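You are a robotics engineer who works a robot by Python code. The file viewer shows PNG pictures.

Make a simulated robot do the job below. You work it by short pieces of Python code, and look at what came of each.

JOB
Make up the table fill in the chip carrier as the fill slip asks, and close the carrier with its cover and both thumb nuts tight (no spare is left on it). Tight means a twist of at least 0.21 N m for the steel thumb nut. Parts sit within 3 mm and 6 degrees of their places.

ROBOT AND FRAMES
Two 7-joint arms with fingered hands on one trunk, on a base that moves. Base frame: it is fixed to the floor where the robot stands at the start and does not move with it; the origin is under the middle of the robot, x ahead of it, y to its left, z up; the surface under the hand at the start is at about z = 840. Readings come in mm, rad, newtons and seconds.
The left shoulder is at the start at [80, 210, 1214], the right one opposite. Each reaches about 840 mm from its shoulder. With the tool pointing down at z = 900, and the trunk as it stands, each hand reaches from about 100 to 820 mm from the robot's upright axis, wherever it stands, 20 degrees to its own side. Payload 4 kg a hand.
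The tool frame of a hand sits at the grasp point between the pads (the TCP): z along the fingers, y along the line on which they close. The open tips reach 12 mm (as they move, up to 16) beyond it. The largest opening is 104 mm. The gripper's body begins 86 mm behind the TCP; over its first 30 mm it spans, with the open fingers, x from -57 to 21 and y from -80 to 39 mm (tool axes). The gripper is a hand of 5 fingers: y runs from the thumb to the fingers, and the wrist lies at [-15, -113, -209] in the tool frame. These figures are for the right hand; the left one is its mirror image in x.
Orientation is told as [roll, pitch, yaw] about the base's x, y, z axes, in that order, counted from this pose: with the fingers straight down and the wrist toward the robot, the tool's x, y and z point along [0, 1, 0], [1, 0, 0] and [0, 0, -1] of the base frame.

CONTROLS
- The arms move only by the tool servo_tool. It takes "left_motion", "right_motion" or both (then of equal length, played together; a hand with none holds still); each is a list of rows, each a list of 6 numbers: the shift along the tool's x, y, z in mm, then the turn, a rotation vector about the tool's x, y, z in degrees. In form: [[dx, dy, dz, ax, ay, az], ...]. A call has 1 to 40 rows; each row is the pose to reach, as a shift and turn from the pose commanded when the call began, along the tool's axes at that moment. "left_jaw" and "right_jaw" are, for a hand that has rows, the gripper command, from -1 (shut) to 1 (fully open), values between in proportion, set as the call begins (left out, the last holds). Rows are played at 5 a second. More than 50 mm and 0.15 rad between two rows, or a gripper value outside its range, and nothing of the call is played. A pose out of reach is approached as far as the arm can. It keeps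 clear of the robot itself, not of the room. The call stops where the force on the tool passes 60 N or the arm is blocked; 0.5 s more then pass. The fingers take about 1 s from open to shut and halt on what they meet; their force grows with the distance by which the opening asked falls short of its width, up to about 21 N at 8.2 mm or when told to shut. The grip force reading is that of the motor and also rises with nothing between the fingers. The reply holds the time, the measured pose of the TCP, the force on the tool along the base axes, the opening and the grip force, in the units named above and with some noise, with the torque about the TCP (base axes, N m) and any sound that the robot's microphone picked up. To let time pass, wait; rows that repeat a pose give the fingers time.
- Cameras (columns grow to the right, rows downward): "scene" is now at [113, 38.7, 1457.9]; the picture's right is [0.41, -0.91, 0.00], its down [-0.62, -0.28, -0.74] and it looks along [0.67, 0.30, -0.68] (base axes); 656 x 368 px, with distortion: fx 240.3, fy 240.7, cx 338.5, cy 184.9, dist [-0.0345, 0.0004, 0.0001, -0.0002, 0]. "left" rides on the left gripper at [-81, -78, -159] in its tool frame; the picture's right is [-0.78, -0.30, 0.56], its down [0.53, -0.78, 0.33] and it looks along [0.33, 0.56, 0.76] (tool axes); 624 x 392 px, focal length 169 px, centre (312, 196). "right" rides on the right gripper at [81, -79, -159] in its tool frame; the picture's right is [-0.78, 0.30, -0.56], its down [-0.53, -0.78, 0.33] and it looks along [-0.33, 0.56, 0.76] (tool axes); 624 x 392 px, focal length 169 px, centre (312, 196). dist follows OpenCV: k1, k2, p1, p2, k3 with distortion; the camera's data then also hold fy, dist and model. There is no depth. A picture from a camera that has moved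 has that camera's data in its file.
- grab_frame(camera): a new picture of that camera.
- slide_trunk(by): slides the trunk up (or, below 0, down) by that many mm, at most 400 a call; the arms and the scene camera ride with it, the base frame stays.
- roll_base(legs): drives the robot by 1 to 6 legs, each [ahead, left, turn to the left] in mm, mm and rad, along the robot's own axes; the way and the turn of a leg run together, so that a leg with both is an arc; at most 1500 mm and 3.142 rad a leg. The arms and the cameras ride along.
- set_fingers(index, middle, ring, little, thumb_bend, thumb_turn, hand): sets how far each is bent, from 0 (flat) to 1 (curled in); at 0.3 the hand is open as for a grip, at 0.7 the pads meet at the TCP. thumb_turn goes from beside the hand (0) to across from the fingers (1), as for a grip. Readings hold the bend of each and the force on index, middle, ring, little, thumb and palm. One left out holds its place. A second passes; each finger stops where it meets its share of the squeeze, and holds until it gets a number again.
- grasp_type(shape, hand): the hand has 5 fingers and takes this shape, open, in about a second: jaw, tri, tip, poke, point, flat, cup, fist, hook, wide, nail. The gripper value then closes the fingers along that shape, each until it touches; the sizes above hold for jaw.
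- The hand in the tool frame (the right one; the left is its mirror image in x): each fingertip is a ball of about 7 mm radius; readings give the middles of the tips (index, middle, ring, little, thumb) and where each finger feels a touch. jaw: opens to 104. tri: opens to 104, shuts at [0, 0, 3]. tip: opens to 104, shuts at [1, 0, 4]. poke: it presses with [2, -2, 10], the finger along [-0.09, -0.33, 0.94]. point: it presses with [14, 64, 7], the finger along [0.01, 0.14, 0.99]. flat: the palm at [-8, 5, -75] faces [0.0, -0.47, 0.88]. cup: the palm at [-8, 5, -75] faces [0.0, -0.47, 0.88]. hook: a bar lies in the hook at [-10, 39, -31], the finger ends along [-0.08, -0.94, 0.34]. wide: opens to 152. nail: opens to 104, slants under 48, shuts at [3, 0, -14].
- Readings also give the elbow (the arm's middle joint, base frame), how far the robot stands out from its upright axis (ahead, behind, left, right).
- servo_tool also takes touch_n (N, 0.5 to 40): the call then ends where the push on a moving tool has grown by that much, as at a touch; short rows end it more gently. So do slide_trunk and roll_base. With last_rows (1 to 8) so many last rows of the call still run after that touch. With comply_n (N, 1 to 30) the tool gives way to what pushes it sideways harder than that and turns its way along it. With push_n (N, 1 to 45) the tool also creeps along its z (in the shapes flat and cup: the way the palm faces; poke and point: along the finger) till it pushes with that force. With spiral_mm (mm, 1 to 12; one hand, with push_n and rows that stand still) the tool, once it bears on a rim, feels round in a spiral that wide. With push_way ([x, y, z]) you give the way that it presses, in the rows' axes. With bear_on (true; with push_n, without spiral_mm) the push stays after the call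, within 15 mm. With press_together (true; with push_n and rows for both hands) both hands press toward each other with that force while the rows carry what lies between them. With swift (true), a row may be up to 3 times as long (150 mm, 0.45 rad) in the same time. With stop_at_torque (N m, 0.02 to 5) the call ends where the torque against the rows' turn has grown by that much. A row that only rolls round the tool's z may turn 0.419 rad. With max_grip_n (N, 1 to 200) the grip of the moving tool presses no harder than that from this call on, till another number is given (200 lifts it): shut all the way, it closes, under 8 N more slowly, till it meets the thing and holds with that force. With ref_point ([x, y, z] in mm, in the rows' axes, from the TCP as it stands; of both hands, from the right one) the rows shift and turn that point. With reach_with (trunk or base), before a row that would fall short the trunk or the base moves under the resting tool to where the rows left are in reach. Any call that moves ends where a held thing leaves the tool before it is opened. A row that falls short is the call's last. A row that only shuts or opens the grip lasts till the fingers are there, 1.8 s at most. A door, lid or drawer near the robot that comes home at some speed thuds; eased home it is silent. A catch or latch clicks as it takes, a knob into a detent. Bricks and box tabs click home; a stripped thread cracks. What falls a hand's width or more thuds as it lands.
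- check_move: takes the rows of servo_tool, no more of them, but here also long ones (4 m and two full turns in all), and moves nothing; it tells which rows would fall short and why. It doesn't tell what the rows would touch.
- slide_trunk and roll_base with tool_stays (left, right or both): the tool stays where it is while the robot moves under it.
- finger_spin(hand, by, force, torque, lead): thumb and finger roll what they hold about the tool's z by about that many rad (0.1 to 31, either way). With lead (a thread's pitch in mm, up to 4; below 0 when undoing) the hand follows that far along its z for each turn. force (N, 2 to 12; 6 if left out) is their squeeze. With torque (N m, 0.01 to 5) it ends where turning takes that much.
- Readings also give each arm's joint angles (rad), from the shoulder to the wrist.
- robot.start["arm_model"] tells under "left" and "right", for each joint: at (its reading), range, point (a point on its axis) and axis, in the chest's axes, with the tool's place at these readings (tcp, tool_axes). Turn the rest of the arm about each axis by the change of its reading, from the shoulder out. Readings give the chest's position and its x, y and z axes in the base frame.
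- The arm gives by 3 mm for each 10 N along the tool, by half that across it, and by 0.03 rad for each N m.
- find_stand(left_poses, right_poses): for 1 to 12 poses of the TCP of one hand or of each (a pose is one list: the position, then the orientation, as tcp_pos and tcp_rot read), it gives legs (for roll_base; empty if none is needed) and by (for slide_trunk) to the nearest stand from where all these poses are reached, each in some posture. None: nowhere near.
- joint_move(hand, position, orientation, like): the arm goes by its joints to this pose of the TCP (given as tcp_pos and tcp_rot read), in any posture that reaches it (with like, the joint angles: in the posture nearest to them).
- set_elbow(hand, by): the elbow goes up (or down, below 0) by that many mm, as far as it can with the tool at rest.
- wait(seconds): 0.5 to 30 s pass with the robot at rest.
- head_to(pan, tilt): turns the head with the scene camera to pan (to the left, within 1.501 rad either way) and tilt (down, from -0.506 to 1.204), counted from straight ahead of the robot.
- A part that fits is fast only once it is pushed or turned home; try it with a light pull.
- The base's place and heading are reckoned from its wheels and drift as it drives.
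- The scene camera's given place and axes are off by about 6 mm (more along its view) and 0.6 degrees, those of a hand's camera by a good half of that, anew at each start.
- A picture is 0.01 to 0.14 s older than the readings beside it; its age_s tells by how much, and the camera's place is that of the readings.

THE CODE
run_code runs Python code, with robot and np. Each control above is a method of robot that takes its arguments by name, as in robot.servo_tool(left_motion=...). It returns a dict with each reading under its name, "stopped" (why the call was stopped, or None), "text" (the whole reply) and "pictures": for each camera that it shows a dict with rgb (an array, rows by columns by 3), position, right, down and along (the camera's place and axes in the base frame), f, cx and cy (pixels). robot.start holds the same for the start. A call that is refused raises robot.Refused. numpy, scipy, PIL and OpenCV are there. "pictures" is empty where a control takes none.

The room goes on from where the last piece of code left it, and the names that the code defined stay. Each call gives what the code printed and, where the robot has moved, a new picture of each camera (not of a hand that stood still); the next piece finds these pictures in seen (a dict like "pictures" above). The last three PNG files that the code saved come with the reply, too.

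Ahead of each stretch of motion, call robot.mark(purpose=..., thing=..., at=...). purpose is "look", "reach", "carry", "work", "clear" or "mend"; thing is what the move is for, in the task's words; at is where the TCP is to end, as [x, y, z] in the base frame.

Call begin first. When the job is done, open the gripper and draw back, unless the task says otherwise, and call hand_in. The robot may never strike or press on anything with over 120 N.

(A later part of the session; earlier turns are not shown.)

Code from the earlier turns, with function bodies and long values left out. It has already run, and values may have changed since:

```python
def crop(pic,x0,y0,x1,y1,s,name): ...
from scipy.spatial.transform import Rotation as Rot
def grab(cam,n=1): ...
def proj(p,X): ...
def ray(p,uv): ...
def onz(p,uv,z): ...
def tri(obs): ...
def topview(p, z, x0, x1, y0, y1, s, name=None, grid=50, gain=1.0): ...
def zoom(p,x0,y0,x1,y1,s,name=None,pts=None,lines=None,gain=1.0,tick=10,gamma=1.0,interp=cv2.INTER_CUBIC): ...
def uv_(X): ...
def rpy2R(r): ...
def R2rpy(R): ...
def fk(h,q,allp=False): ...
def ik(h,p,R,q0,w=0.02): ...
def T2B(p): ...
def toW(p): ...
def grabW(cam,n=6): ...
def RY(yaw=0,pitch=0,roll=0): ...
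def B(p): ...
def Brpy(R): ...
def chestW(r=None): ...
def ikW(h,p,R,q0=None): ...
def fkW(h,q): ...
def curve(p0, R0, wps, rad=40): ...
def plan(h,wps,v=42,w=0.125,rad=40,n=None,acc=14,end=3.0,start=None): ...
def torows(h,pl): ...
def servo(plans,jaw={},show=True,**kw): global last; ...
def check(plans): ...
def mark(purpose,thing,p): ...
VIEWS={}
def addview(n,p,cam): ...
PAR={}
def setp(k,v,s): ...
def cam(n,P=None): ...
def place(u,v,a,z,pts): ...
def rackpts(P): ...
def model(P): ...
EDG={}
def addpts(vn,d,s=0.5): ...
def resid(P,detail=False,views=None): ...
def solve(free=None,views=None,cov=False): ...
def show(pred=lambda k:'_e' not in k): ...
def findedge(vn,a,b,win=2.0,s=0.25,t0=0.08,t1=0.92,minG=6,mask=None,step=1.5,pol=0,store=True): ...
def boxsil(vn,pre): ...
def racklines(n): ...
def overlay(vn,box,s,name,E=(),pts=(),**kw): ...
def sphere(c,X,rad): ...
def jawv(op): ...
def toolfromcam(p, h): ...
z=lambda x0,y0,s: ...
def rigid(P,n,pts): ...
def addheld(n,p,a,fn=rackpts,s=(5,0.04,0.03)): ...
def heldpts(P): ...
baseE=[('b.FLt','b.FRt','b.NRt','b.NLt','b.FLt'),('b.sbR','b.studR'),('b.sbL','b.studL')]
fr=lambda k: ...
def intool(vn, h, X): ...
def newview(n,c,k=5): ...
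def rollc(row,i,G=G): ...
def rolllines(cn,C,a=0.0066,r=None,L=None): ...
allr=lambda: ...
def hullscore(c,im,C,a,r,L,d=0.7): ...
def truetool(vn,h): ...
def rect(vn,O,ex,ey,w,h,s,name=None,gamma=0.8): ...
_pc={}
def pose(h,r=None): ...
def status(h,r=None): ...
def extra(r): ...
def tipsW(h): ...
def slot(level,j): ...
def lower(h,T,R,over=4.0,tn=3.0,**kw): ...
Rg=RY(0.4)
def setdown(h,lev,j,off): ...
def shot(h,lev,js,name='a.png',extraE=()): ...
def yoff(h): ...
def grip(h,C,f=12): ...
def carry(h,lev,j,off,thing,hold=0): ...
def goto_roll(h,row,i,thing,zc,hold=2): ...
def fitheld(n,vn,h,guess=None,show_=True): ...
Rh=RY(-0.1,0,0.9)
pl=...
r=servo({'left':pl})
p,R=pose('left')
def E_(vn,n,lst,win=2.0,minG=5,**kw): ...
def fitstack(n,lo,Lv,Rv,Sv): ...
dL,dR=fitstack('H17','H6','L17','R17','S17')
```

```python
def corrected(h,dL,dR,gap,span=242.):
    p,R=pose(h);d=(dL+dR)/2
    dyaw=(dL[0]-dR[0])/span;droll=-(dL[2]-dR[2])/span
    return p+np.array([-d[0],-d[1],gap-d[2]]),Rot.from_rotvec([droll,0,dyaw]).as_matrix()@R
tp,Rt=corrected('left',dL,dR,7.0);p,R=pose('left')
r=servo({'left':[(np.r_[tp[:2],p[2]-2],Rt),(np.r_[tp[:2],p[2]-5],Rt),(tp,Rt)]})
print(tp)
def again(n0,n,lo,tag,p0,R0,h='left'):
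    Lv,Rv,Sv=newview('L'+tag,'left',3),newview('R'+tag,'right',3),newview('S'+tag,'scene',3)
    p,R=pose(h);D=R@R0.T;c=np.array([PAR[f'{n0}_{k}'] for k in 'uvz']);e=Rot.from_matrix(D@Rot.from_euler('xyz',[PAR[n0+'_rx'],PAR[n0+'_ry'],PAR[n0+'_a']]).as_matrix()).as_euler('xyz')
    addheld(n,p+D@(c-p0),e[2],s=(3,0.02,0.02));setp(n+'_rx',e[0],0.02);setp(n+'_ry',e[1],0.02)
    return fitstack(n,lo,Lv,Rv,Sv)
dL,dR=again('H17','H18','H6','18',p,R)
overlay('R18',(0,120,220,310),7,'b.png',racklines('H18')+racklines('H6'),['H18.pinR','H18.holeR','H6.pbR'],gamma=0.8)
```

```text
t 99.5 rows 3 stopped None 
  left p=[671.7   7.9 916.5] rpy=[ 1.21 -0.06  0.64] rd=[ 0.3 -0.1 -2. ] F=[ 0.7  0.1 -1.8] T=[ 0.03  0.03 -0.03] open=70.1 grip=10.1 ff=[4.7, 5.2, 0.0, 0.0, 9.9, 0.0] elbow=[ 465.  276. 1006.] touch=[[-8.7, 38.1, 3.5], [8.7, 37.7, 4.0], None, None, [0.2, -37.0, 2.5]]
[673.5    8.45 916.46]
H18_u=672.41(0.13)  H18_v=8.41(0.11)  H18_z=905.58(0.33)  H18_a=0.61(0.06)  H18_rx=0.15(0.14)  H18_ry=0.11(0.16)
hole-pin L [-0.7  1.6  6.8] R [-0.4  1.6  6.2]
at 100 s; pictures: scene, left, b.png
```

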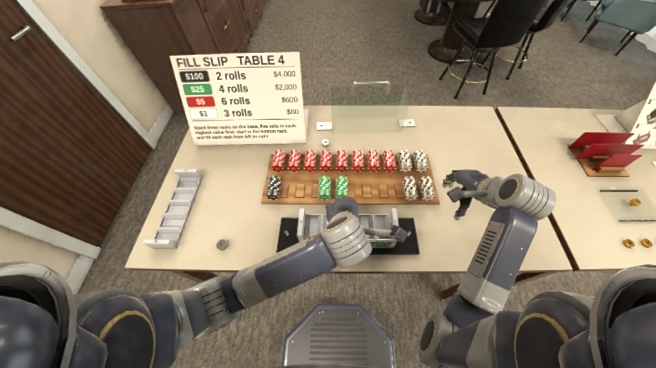

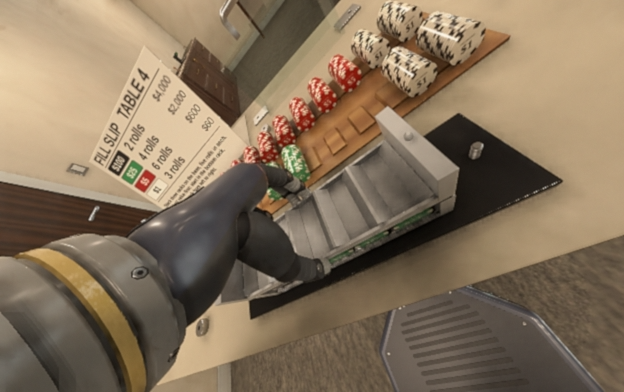

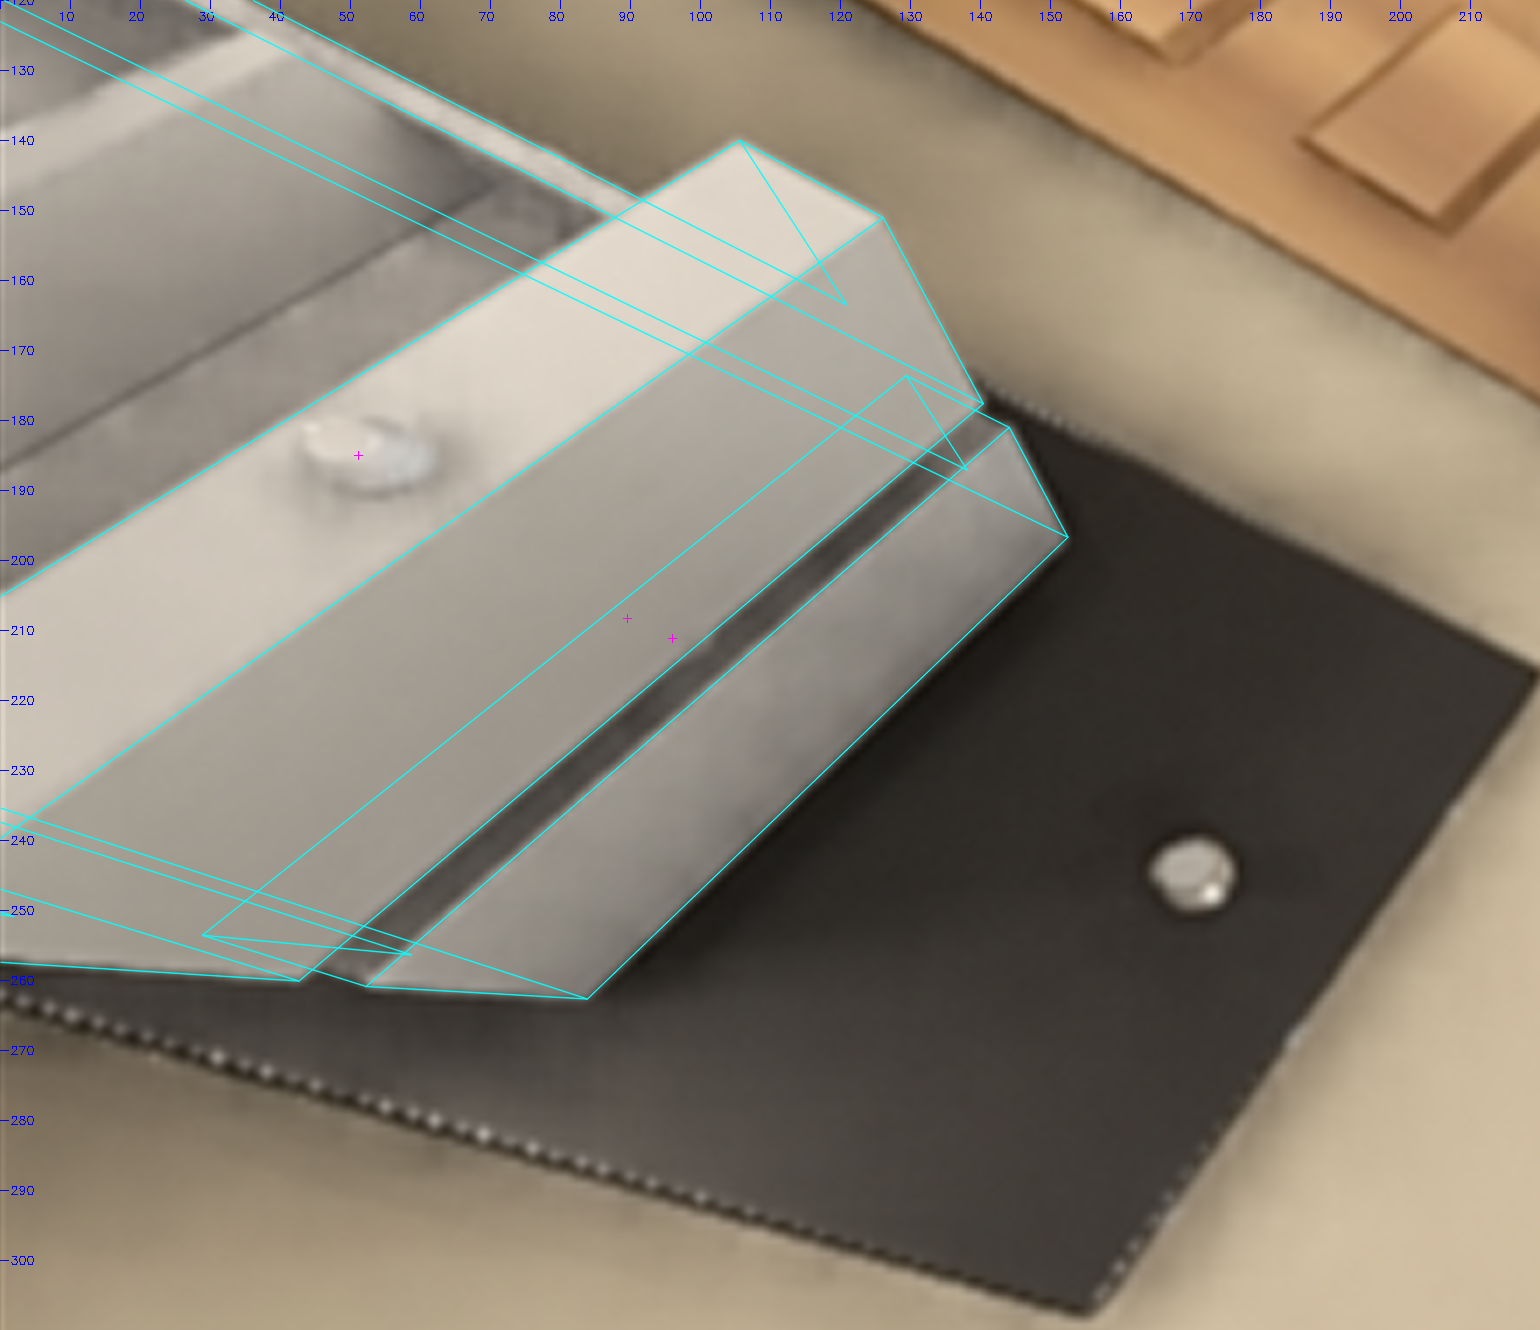

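```python
print(pose('left')[0]);_pc.clear();p,R=pose('left');print(p)
dL,dR=again('H18','H19','H6','19',p,R)
print(truetool('L19','left')[0]-p,VIEWS['L19']['age_s'])
```

```text
[671.69   7.89 916.49]
[671.69   7.89 916.49]
H19_u=672.88(0.15)  H19_v=8.32(0.11)  H19_z=905.30(0.33)  H19_a=0.36(0.06)  H19_rx=0.01(0.14)  H19_ry=0.18(0.16)
hole-pin L [0.3 1.5 6.2] R [-0.4  1.5  6.2]
[1.04 1.18 0.32] 0.078
at 100 s; pictures: none, as the robot has not moved
```

```python
p,R=pose('left');tp,Rt=corrected('left',dL,dR,0.0)
pl=[(np.r_[tp[:2],p[2]-d],R) for d in(0.3,1.2,2.5,4,5.5,7,8.5,10)]
r=servo({'left':pl},touch_n=3.5)
print('expected z',tp[2])
dL,dR=again('H19','H20','H6','20',p,R)
overlay('R20',(0,120,220,310),7,'b.png',[],[],gamma=0.8)
overlay('L20',(220,90,480,320),6,'a.png',[],gamma=0.8)
```

```text
t 101.3 rows 8 stopped stopped in row 6 (left hand): the force on the tool changed by as much as was asked; the commanded pose now lies on the row's line, as far along as the tool got 
  left p=[671.5   7.6 912.3] rpy=[ 1.24 -0.14  0.59] rd=[-0.3 -0.7 -1.7] F=[ 0.2 -0.3 -0.3] T=[ 0.01 -0.01  0.03] open=69.4 grip=9.9 ff=[4.6, 5.5, 0.0, 0.0, 9.9, 0.1] elbow=[ 462.  280. 1007.] touch=[[-7.4, 38.3, 3.8], [9.2, 38.2, 4.5], None, None, [-0.1, -37.1, 2.9]]
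expected z 910.2655594895682
H20_u=672.54(0.13)  H20_v=7.17(0.11)  H20_z=900.49(0.34)  H20_a=0.45(0.06)  H20_rx=0.60(0.15)  H20_ry=0.06(0.16)
hole-pin L [-0.2  0.3  2.7] R [-0.6  0.3  0.2]
at 101 s; pictures: scene, left, b.png, a.png
```

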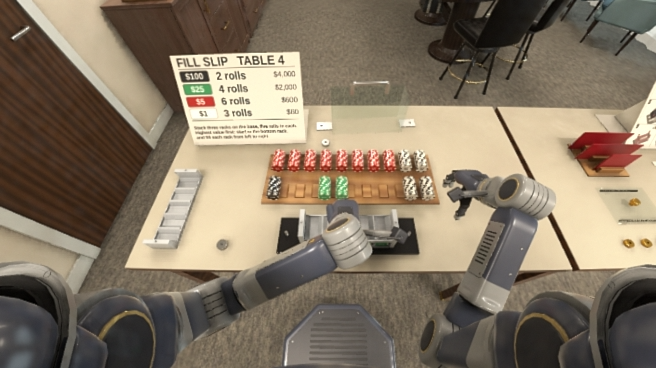

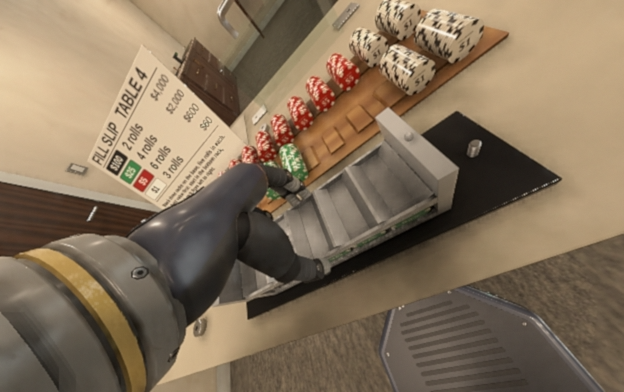

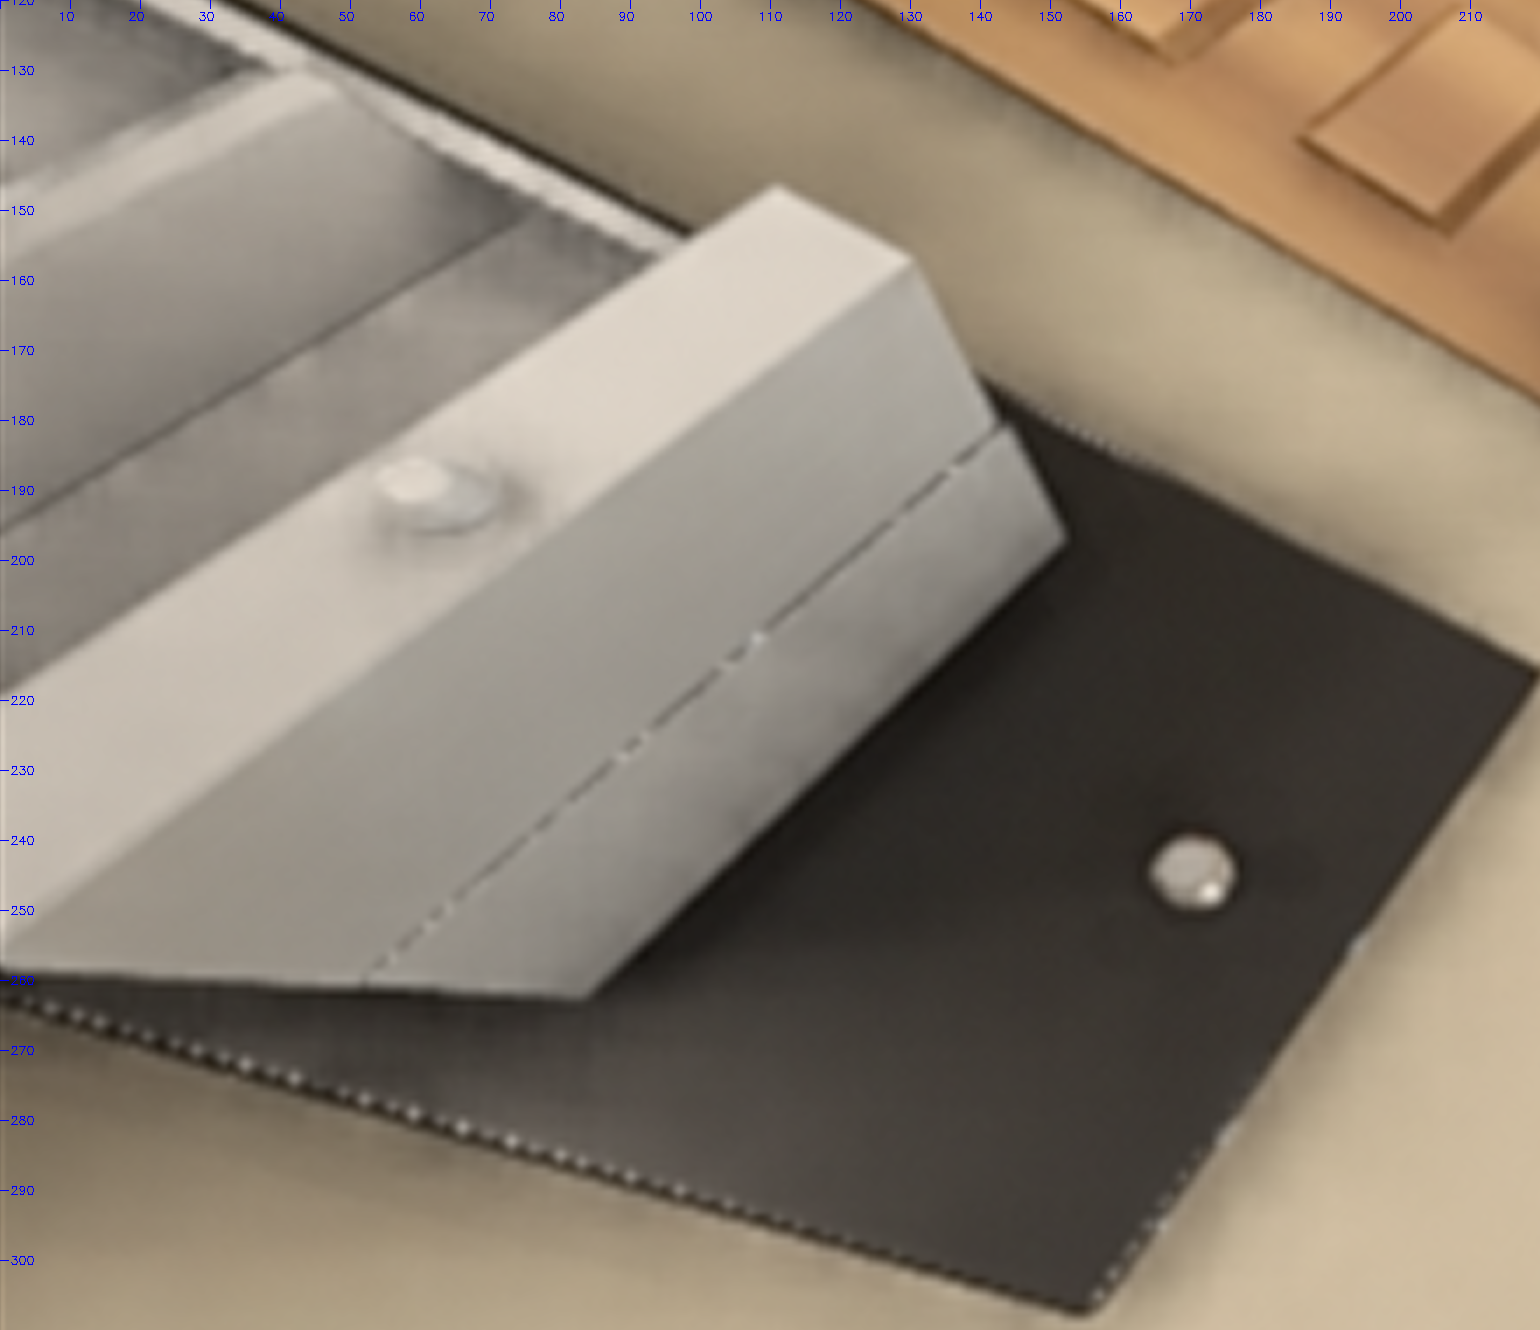

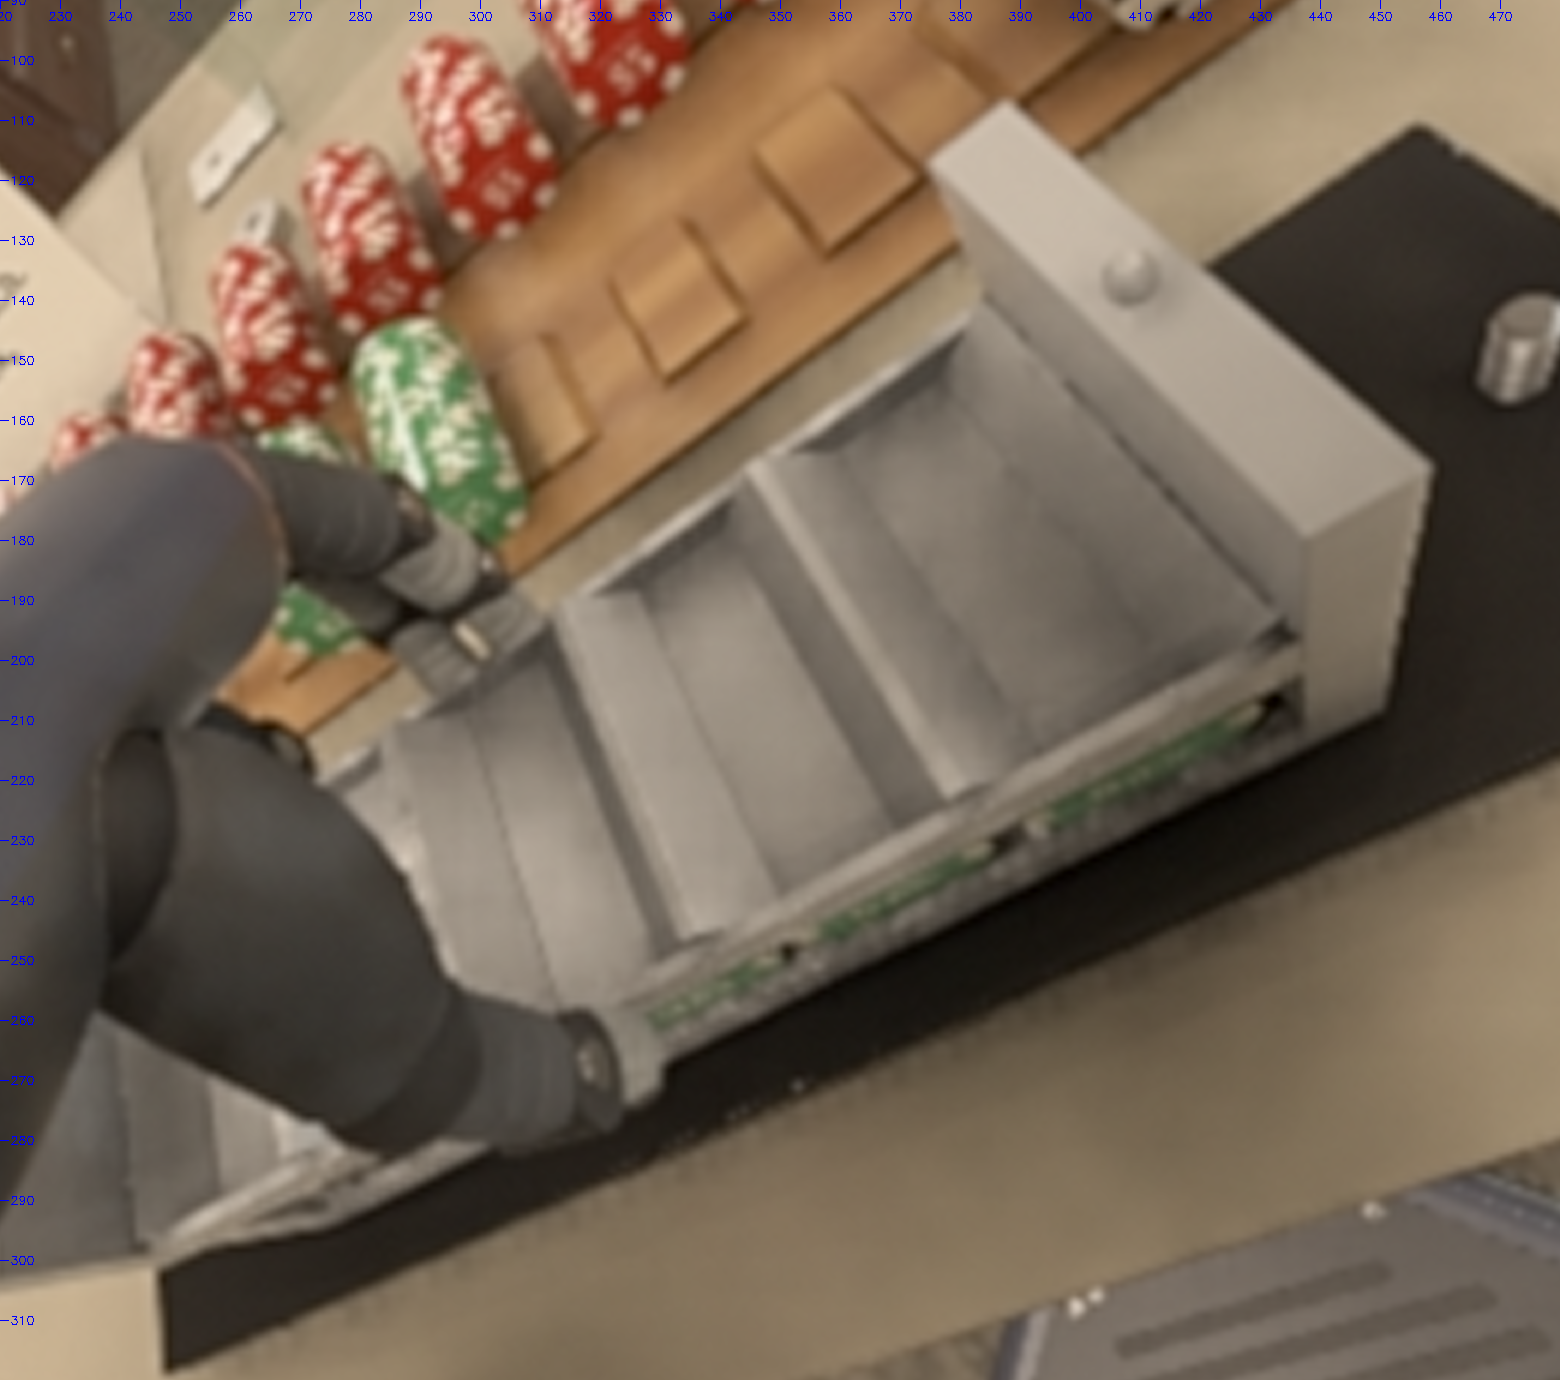

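```python
C=rollc(0,3);gp=C+[0,0,5.2];p,R=pose('left')
mark('reach','green $25 roll',gp)
r=servo({'left':[(p,R)]*3+plan('left',[(np.r_[p[:2],950],Rg,22),(np.r_[gp[:2],950],Rg,40),(gp,Rg)],v=36)},jaw={'left':jawv(88)})
Lv,Rv,Sv=newview('L21','left',3),newview('R21','right',3),newview('S21','scene',3)
addheld('H21',[672.7,7.1,899.0],0.008,s=(3,0.02,0.02))
overlay('L21',(270,200,624,392),4.5,'a.png',racklines('H21')+racklines('H6'),gamma=0.8)
overlay('S21',(265,195,435,270),9,'c.png',racklines('H21'),['H21.pinL','H21.pinR'],gamma=0.8)
zoom(VIEWS['L21'],270,200,624,392,4.5,'b.png',gamma=0.8)
```

```text
t 105.1 rows 13 stopped None 
  left p=[823.8  78.3 872.3] rpy=[ 0.26 -0.03  0.62] rd=[-1.5 -0.2 -1.3] F=[0.5 0.4 0.3] T=[-0.03  0.02 -0.04] open=87.1 grip=0.0 ff=[0.0, 0.0, 0.1, 0.1, 0.0, 0.1] elbow=[ 501.  304. 1025.] touch=None
at 105 s; pictures: scene, left, a.png, c.png, b.png
```

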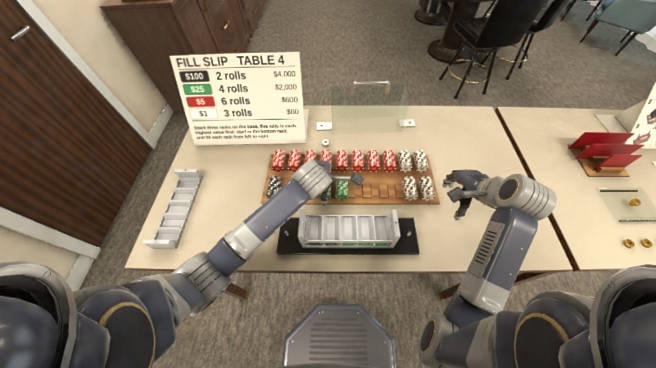

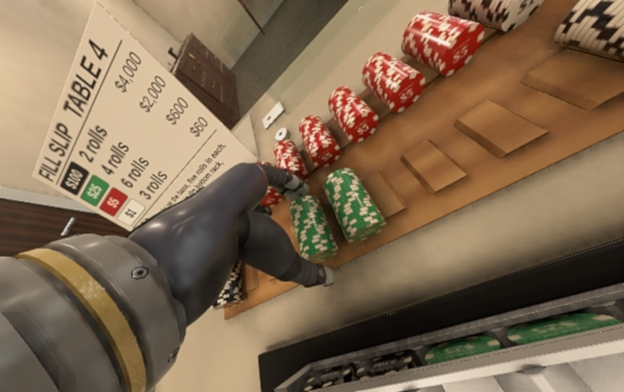

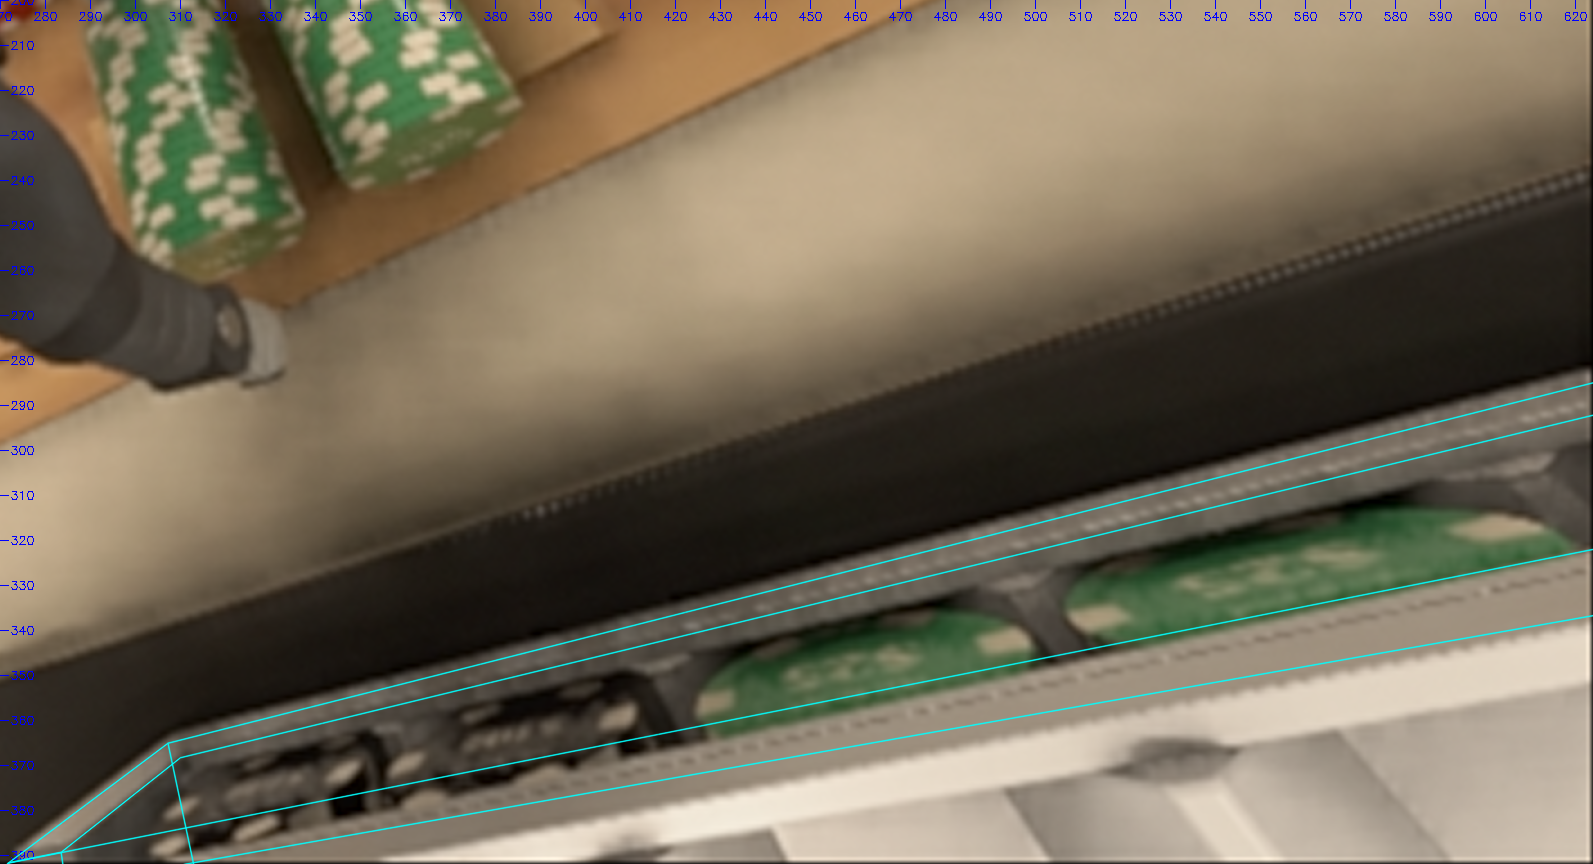

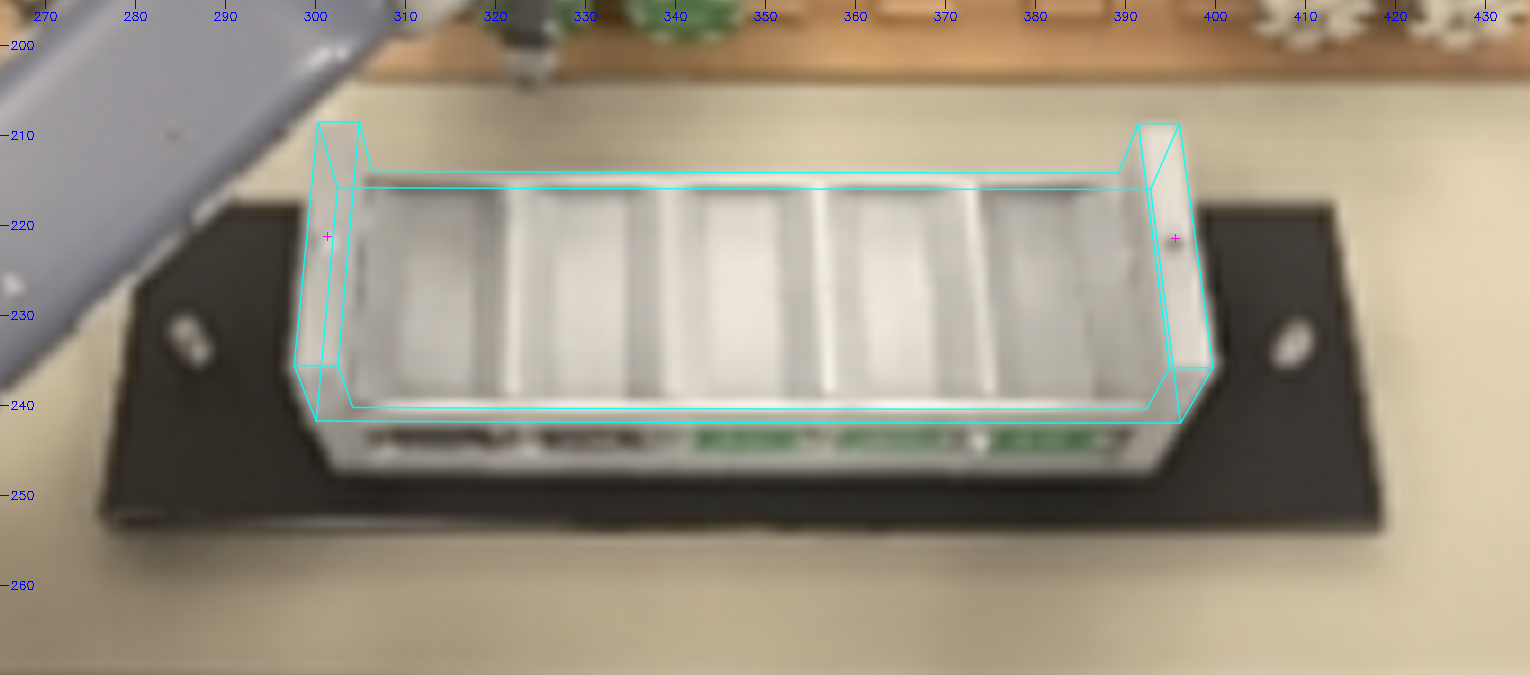

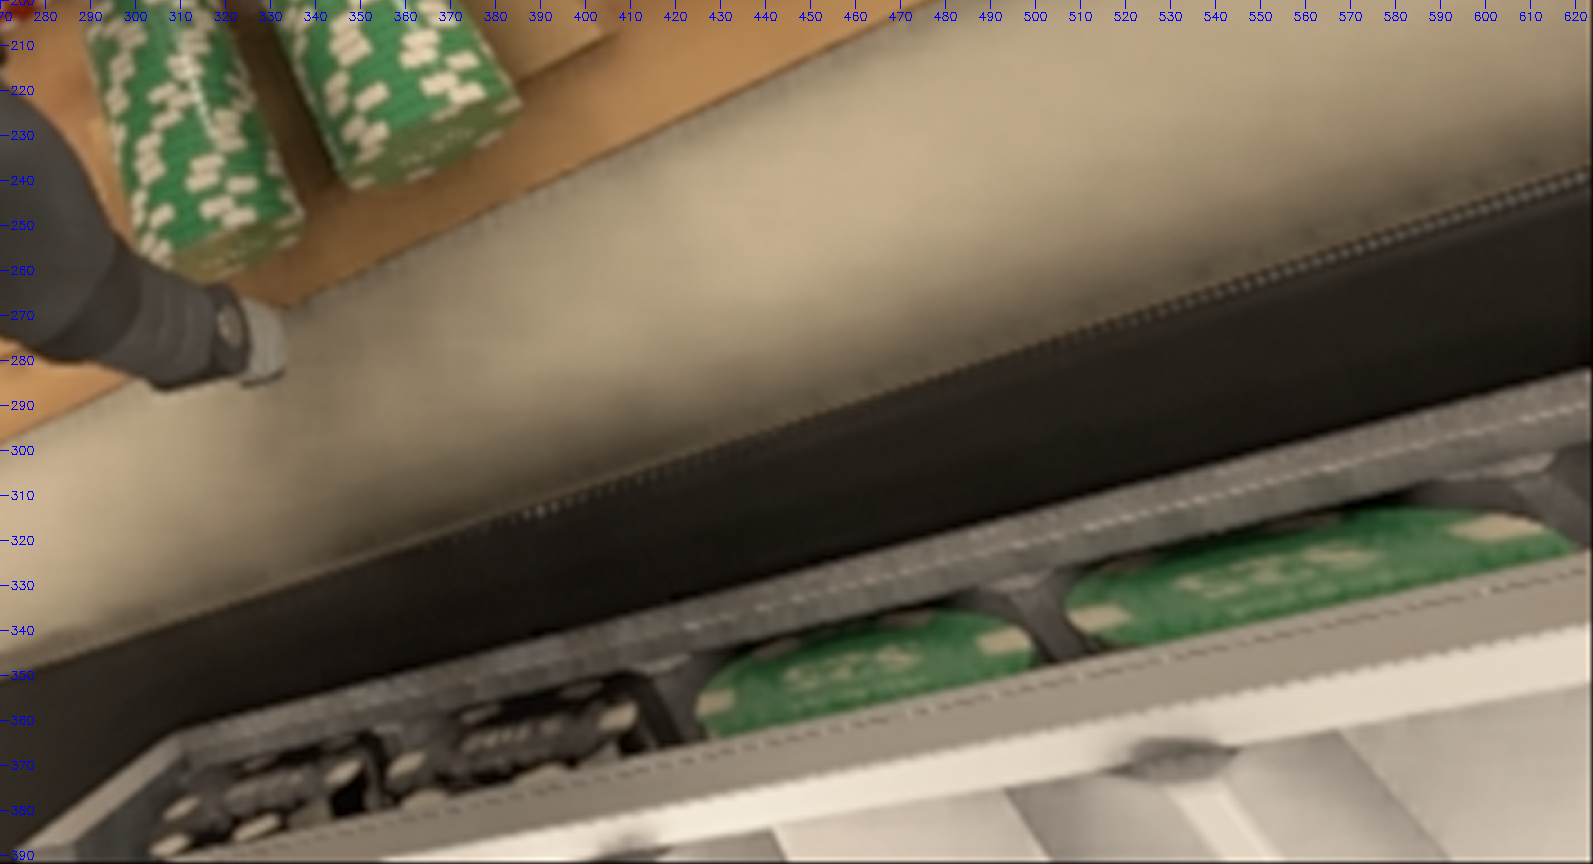

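```python
n='H21'
a=z(270,200,4.5)
def addline(vn,a_,b_,uvs,s=0.4):
    c=cam(vn);d=ray(c,np.array(uvs,float))@np.stack([c['right'],c['down'],c['along']],1);EDG[(vn,a_,b_)]=(d[:,:2]/d[:,2:],s)
addline(Lv,n+'.LFob',n+'.RFob',[a(230,846),a(700,742),a(1100,655),a(1560,567)],0.7)
addline(Lv,n+'.LFis',n+'.RFis',[a(430,851),a(800,773),a(1200,694),a(1560,626)],0.7)
for win in(3.5,1.5):
    E_(Lv,'H6',[('LFob','RFob',0.03,0.9),('LFot','LFob',0.1,0.9)],win+0.5,minG=10)
    E_(Lv,'b',[('FLb','NLb',0.02,0.3),('FLb','FRb',0.02,0.12)],win,minG=20)
    E_(Rv,n,[('RNot','RFot'),('RNit','RFit'),('RFot','RFit'),('RFot','RFob'),('RNot','RNob'),('LFis','RFis',0.6,0.85)],min(win,2.5))
    E_(Rv,'H6',[('RNob','RFob'),('RFot','RFob'),('RNot','RNob')],min(win,2.5))
    E_(Rv,'b',[('FRt','NRt'),('FLt','FRt',0.88,0.98)],min(win,2.5),minG=25)
    E_(Sv,n,[('LNot','LFot',0.1,0.55),('RFot','RFit',0.3,0.7),('RNot','RFot',0.1,0.9)],1.5,s=0.35)
    E_(Sv,'H6',[('LNob','RNob')],1.5,minG=25)
    E_(Sv,'b',[('FRt','NRt'),('FLt','NLt',0.4,0.9),('FLt','FRt',0.9,0.98)],1.5,minG=25)
    solve(lambda k:k.startswith((n+'_',Lv+'_',Rv+'_',Sv+'_')),views=[Lv,Rv,Sv])
M=model(PAR);show(lambda k:k.startswith(n+'_'));print((M[n+'.holeL']-M['H6.pbL']).round(1),(M[n+'.holeR']-M['H6.pbR']).round(1))
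for k,e in resid(PAR,True,[Lv,Rv,Sv]).items():
    if abs(e[0])>0.4: print(k,e)
overlay('L21',(250,290,450,392),8,'a.png',racklines('H21')+racklines('H6'),gamma=0.7)
zoom(VIEWS['R21'],0,90,200,290,7,'b.png',gamma=0.8)
zoom(VIEWS['S21'],285,200,335,255,20,'c.png',gamma=1.3)
```

```text
H21_u=671.32(0.18)  H21_v=8.14(0.23)  H21_z=901.50(0.61)  H21_a=1.08(0.10)  H21_rx=1.33(0.24)  H21_ry=-0.22(0.24)
[-2.8  1.3  5.2] [-0.4  1.3 -0.4]
('L21', 'H21.LFob', 'H21.RFob') [0.59 1.17 4.  ]
('R21', 'b.FRt', 'b.NRt') [-0.43  0.15 52.  ]
at 105 s; pictures: a.png, b.png, c.png
```

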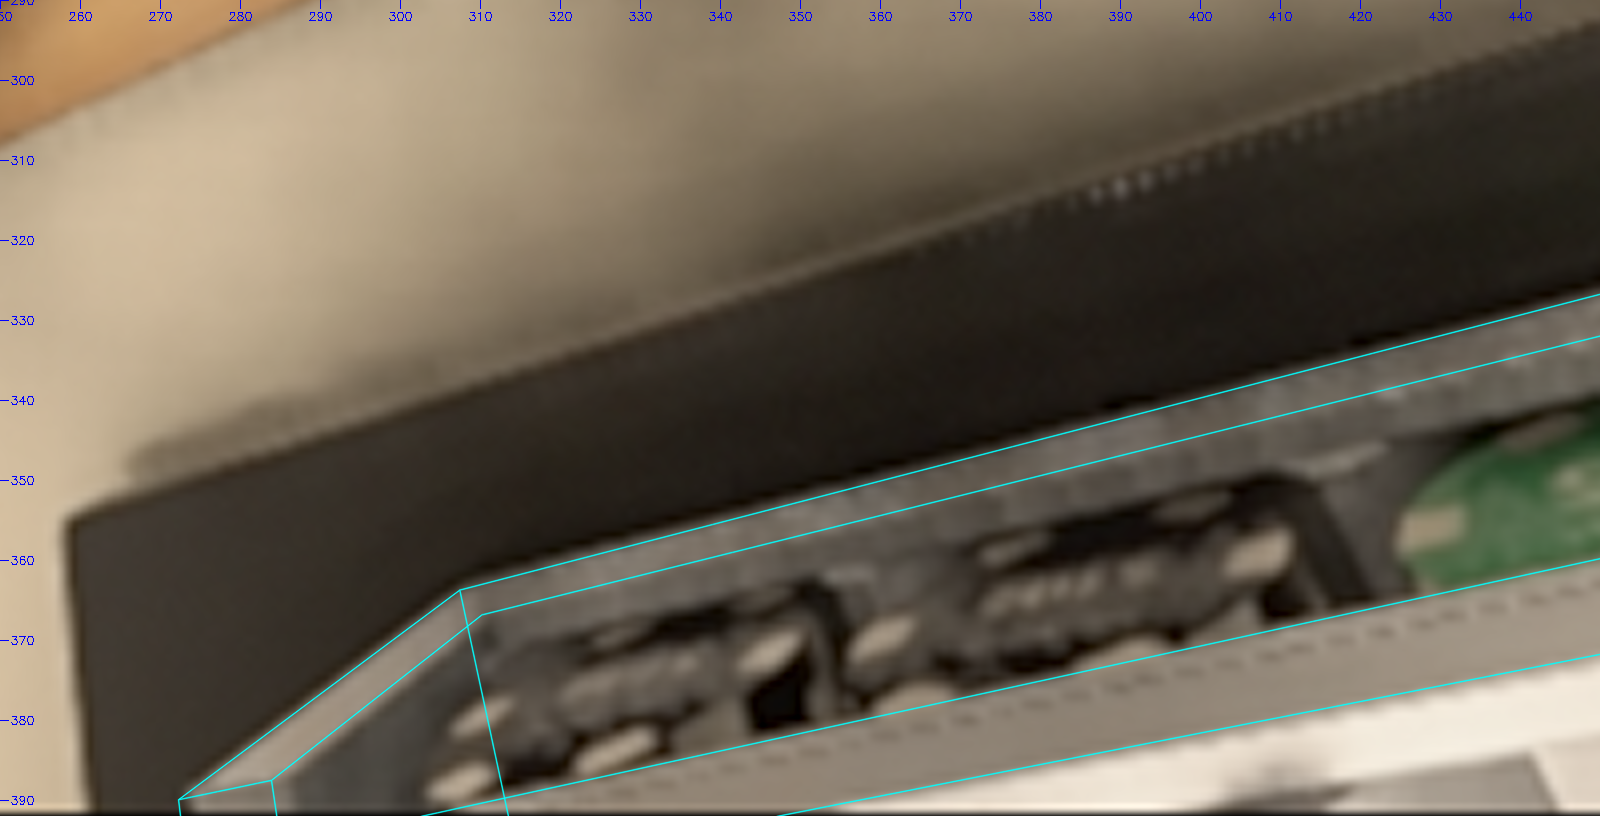

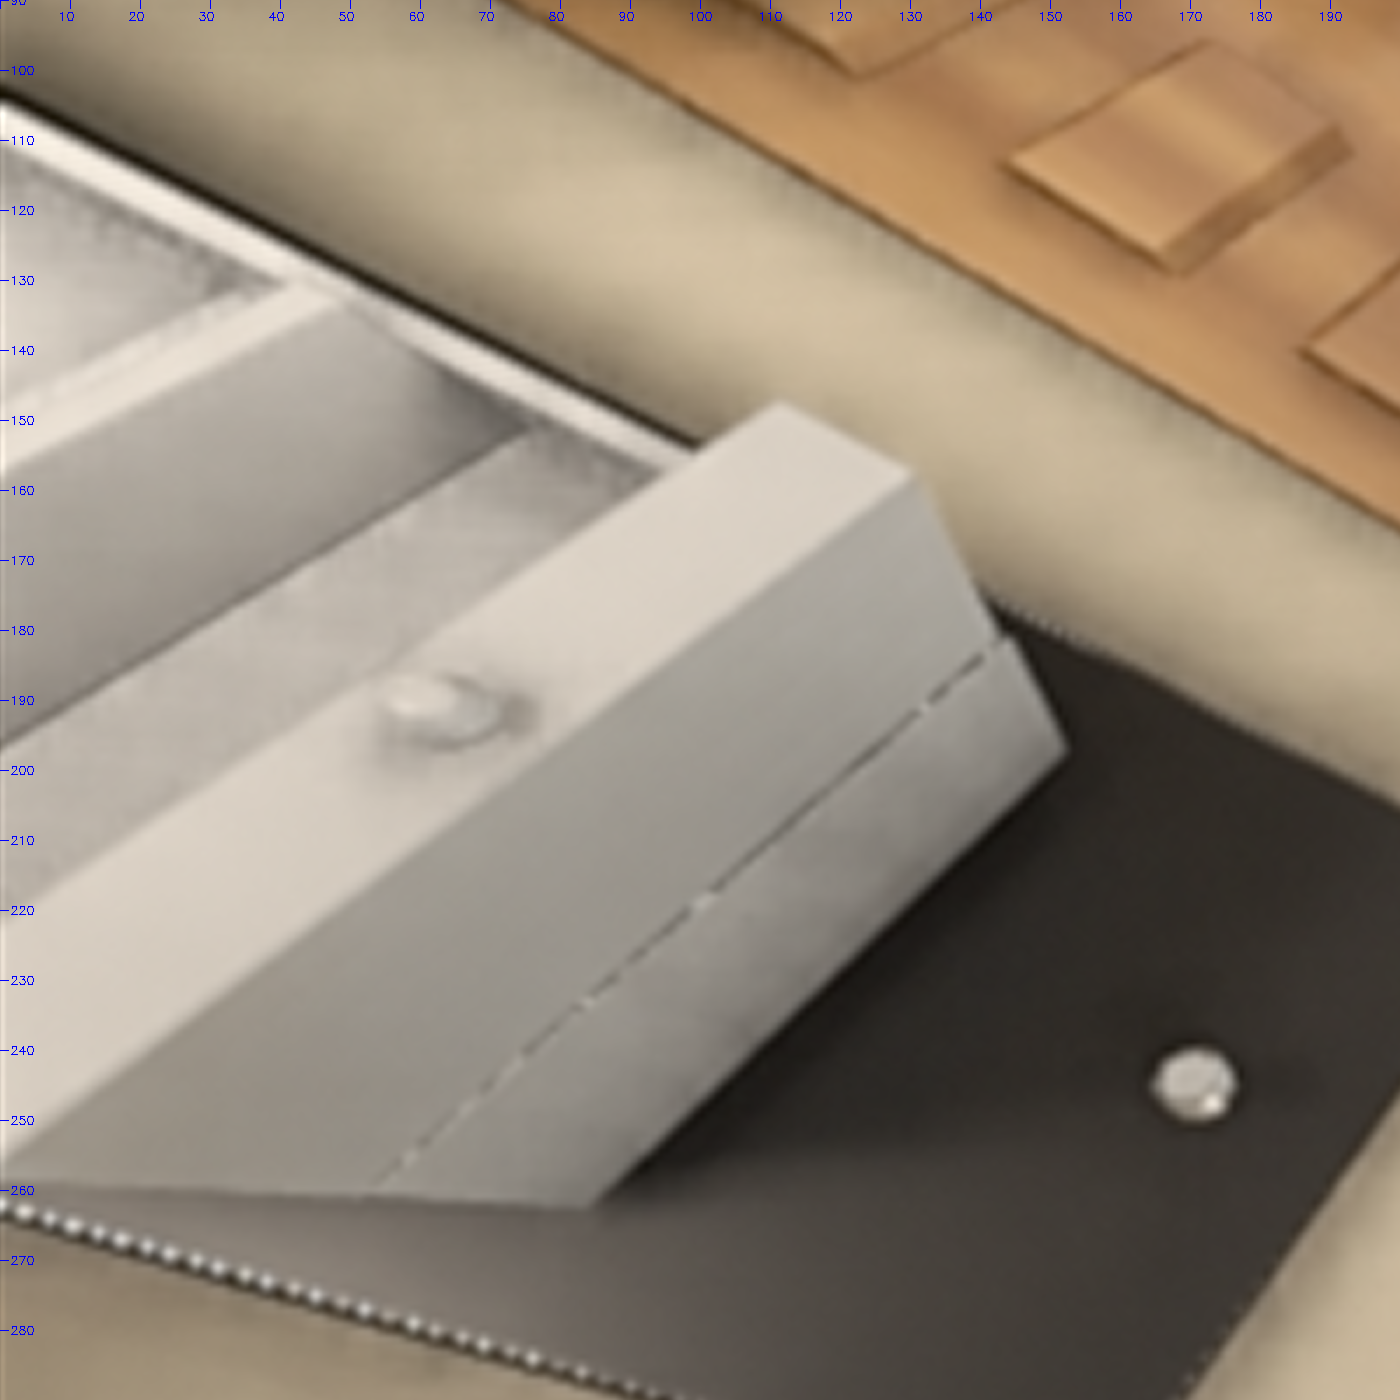

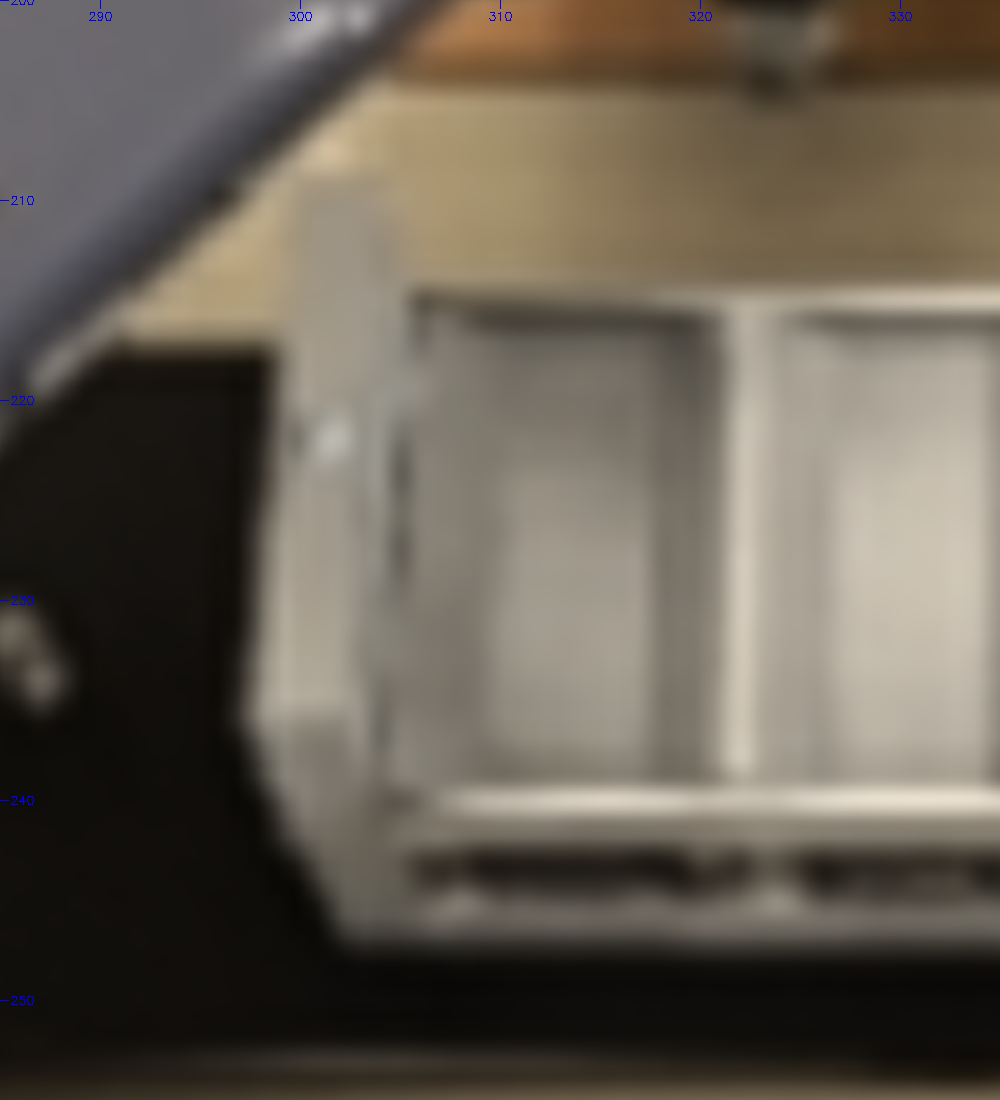

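```python
off=grip('left',C)
off=carry('left',1,0,off+[2.4,0,-4.0],'green $25 roll');off[2]+=4.0;off[0]=yoff('left')
T=slot(1,0)-off;print(T,off)
newview('L22','left',3);p,R=pose('left')
overlay('L22',(240,20,624,330),4,'a.png',racklines('H21')+rolllines(None,p+off)+baseE,gamma=0.7)
```

```text
t 106.8 rows 1 stopped None 
  left p=[823.7  78.1 872.4] rpy=[ 0.26 -0.12  0.61] rd=[-1.5 -0.1 -1.2] F=[-0.3  0.4 -0.1] T=[ 0.01 -0.    0.  ] open=60.1 grip=12.6 ff=[6.4, 5.5, 0.0, 0.1, 11.9, 0.1] elbow=[ 500.  303. 1024.] touch=[[-9.9, 32.0, 4.3], [9.4, 32.4, 3.8], None, None, [-0.7, -34.4, 2.9]]
t 109.6 rows 11 stopped None 
  left p=[672.2  96.9 945.4] rpy=[-0.3   0.3   0.08] rd=[-1.  -1.7 -1.3] F=[-0.5 -0.9 -2.5] T=[ 0.03 -0.01 -0.02] open=60.1 grip=12.3 ff=[6.4, 5.0, 0.0, 0.0, 11.5, 0.0] elbow=[ 311.  206. 1006.] touch=[[-9.4, 31.8, 3.6], [7.6, 31.9, 3.7], None, None, [-0.5, -34.8, 3.0]]
  off [ 0.2  0.8 -8.4]
[673.43  98.33 926.17] [-1.11  0.77 -4.37]
at 110 s; pictures: scene, left, a.png
```

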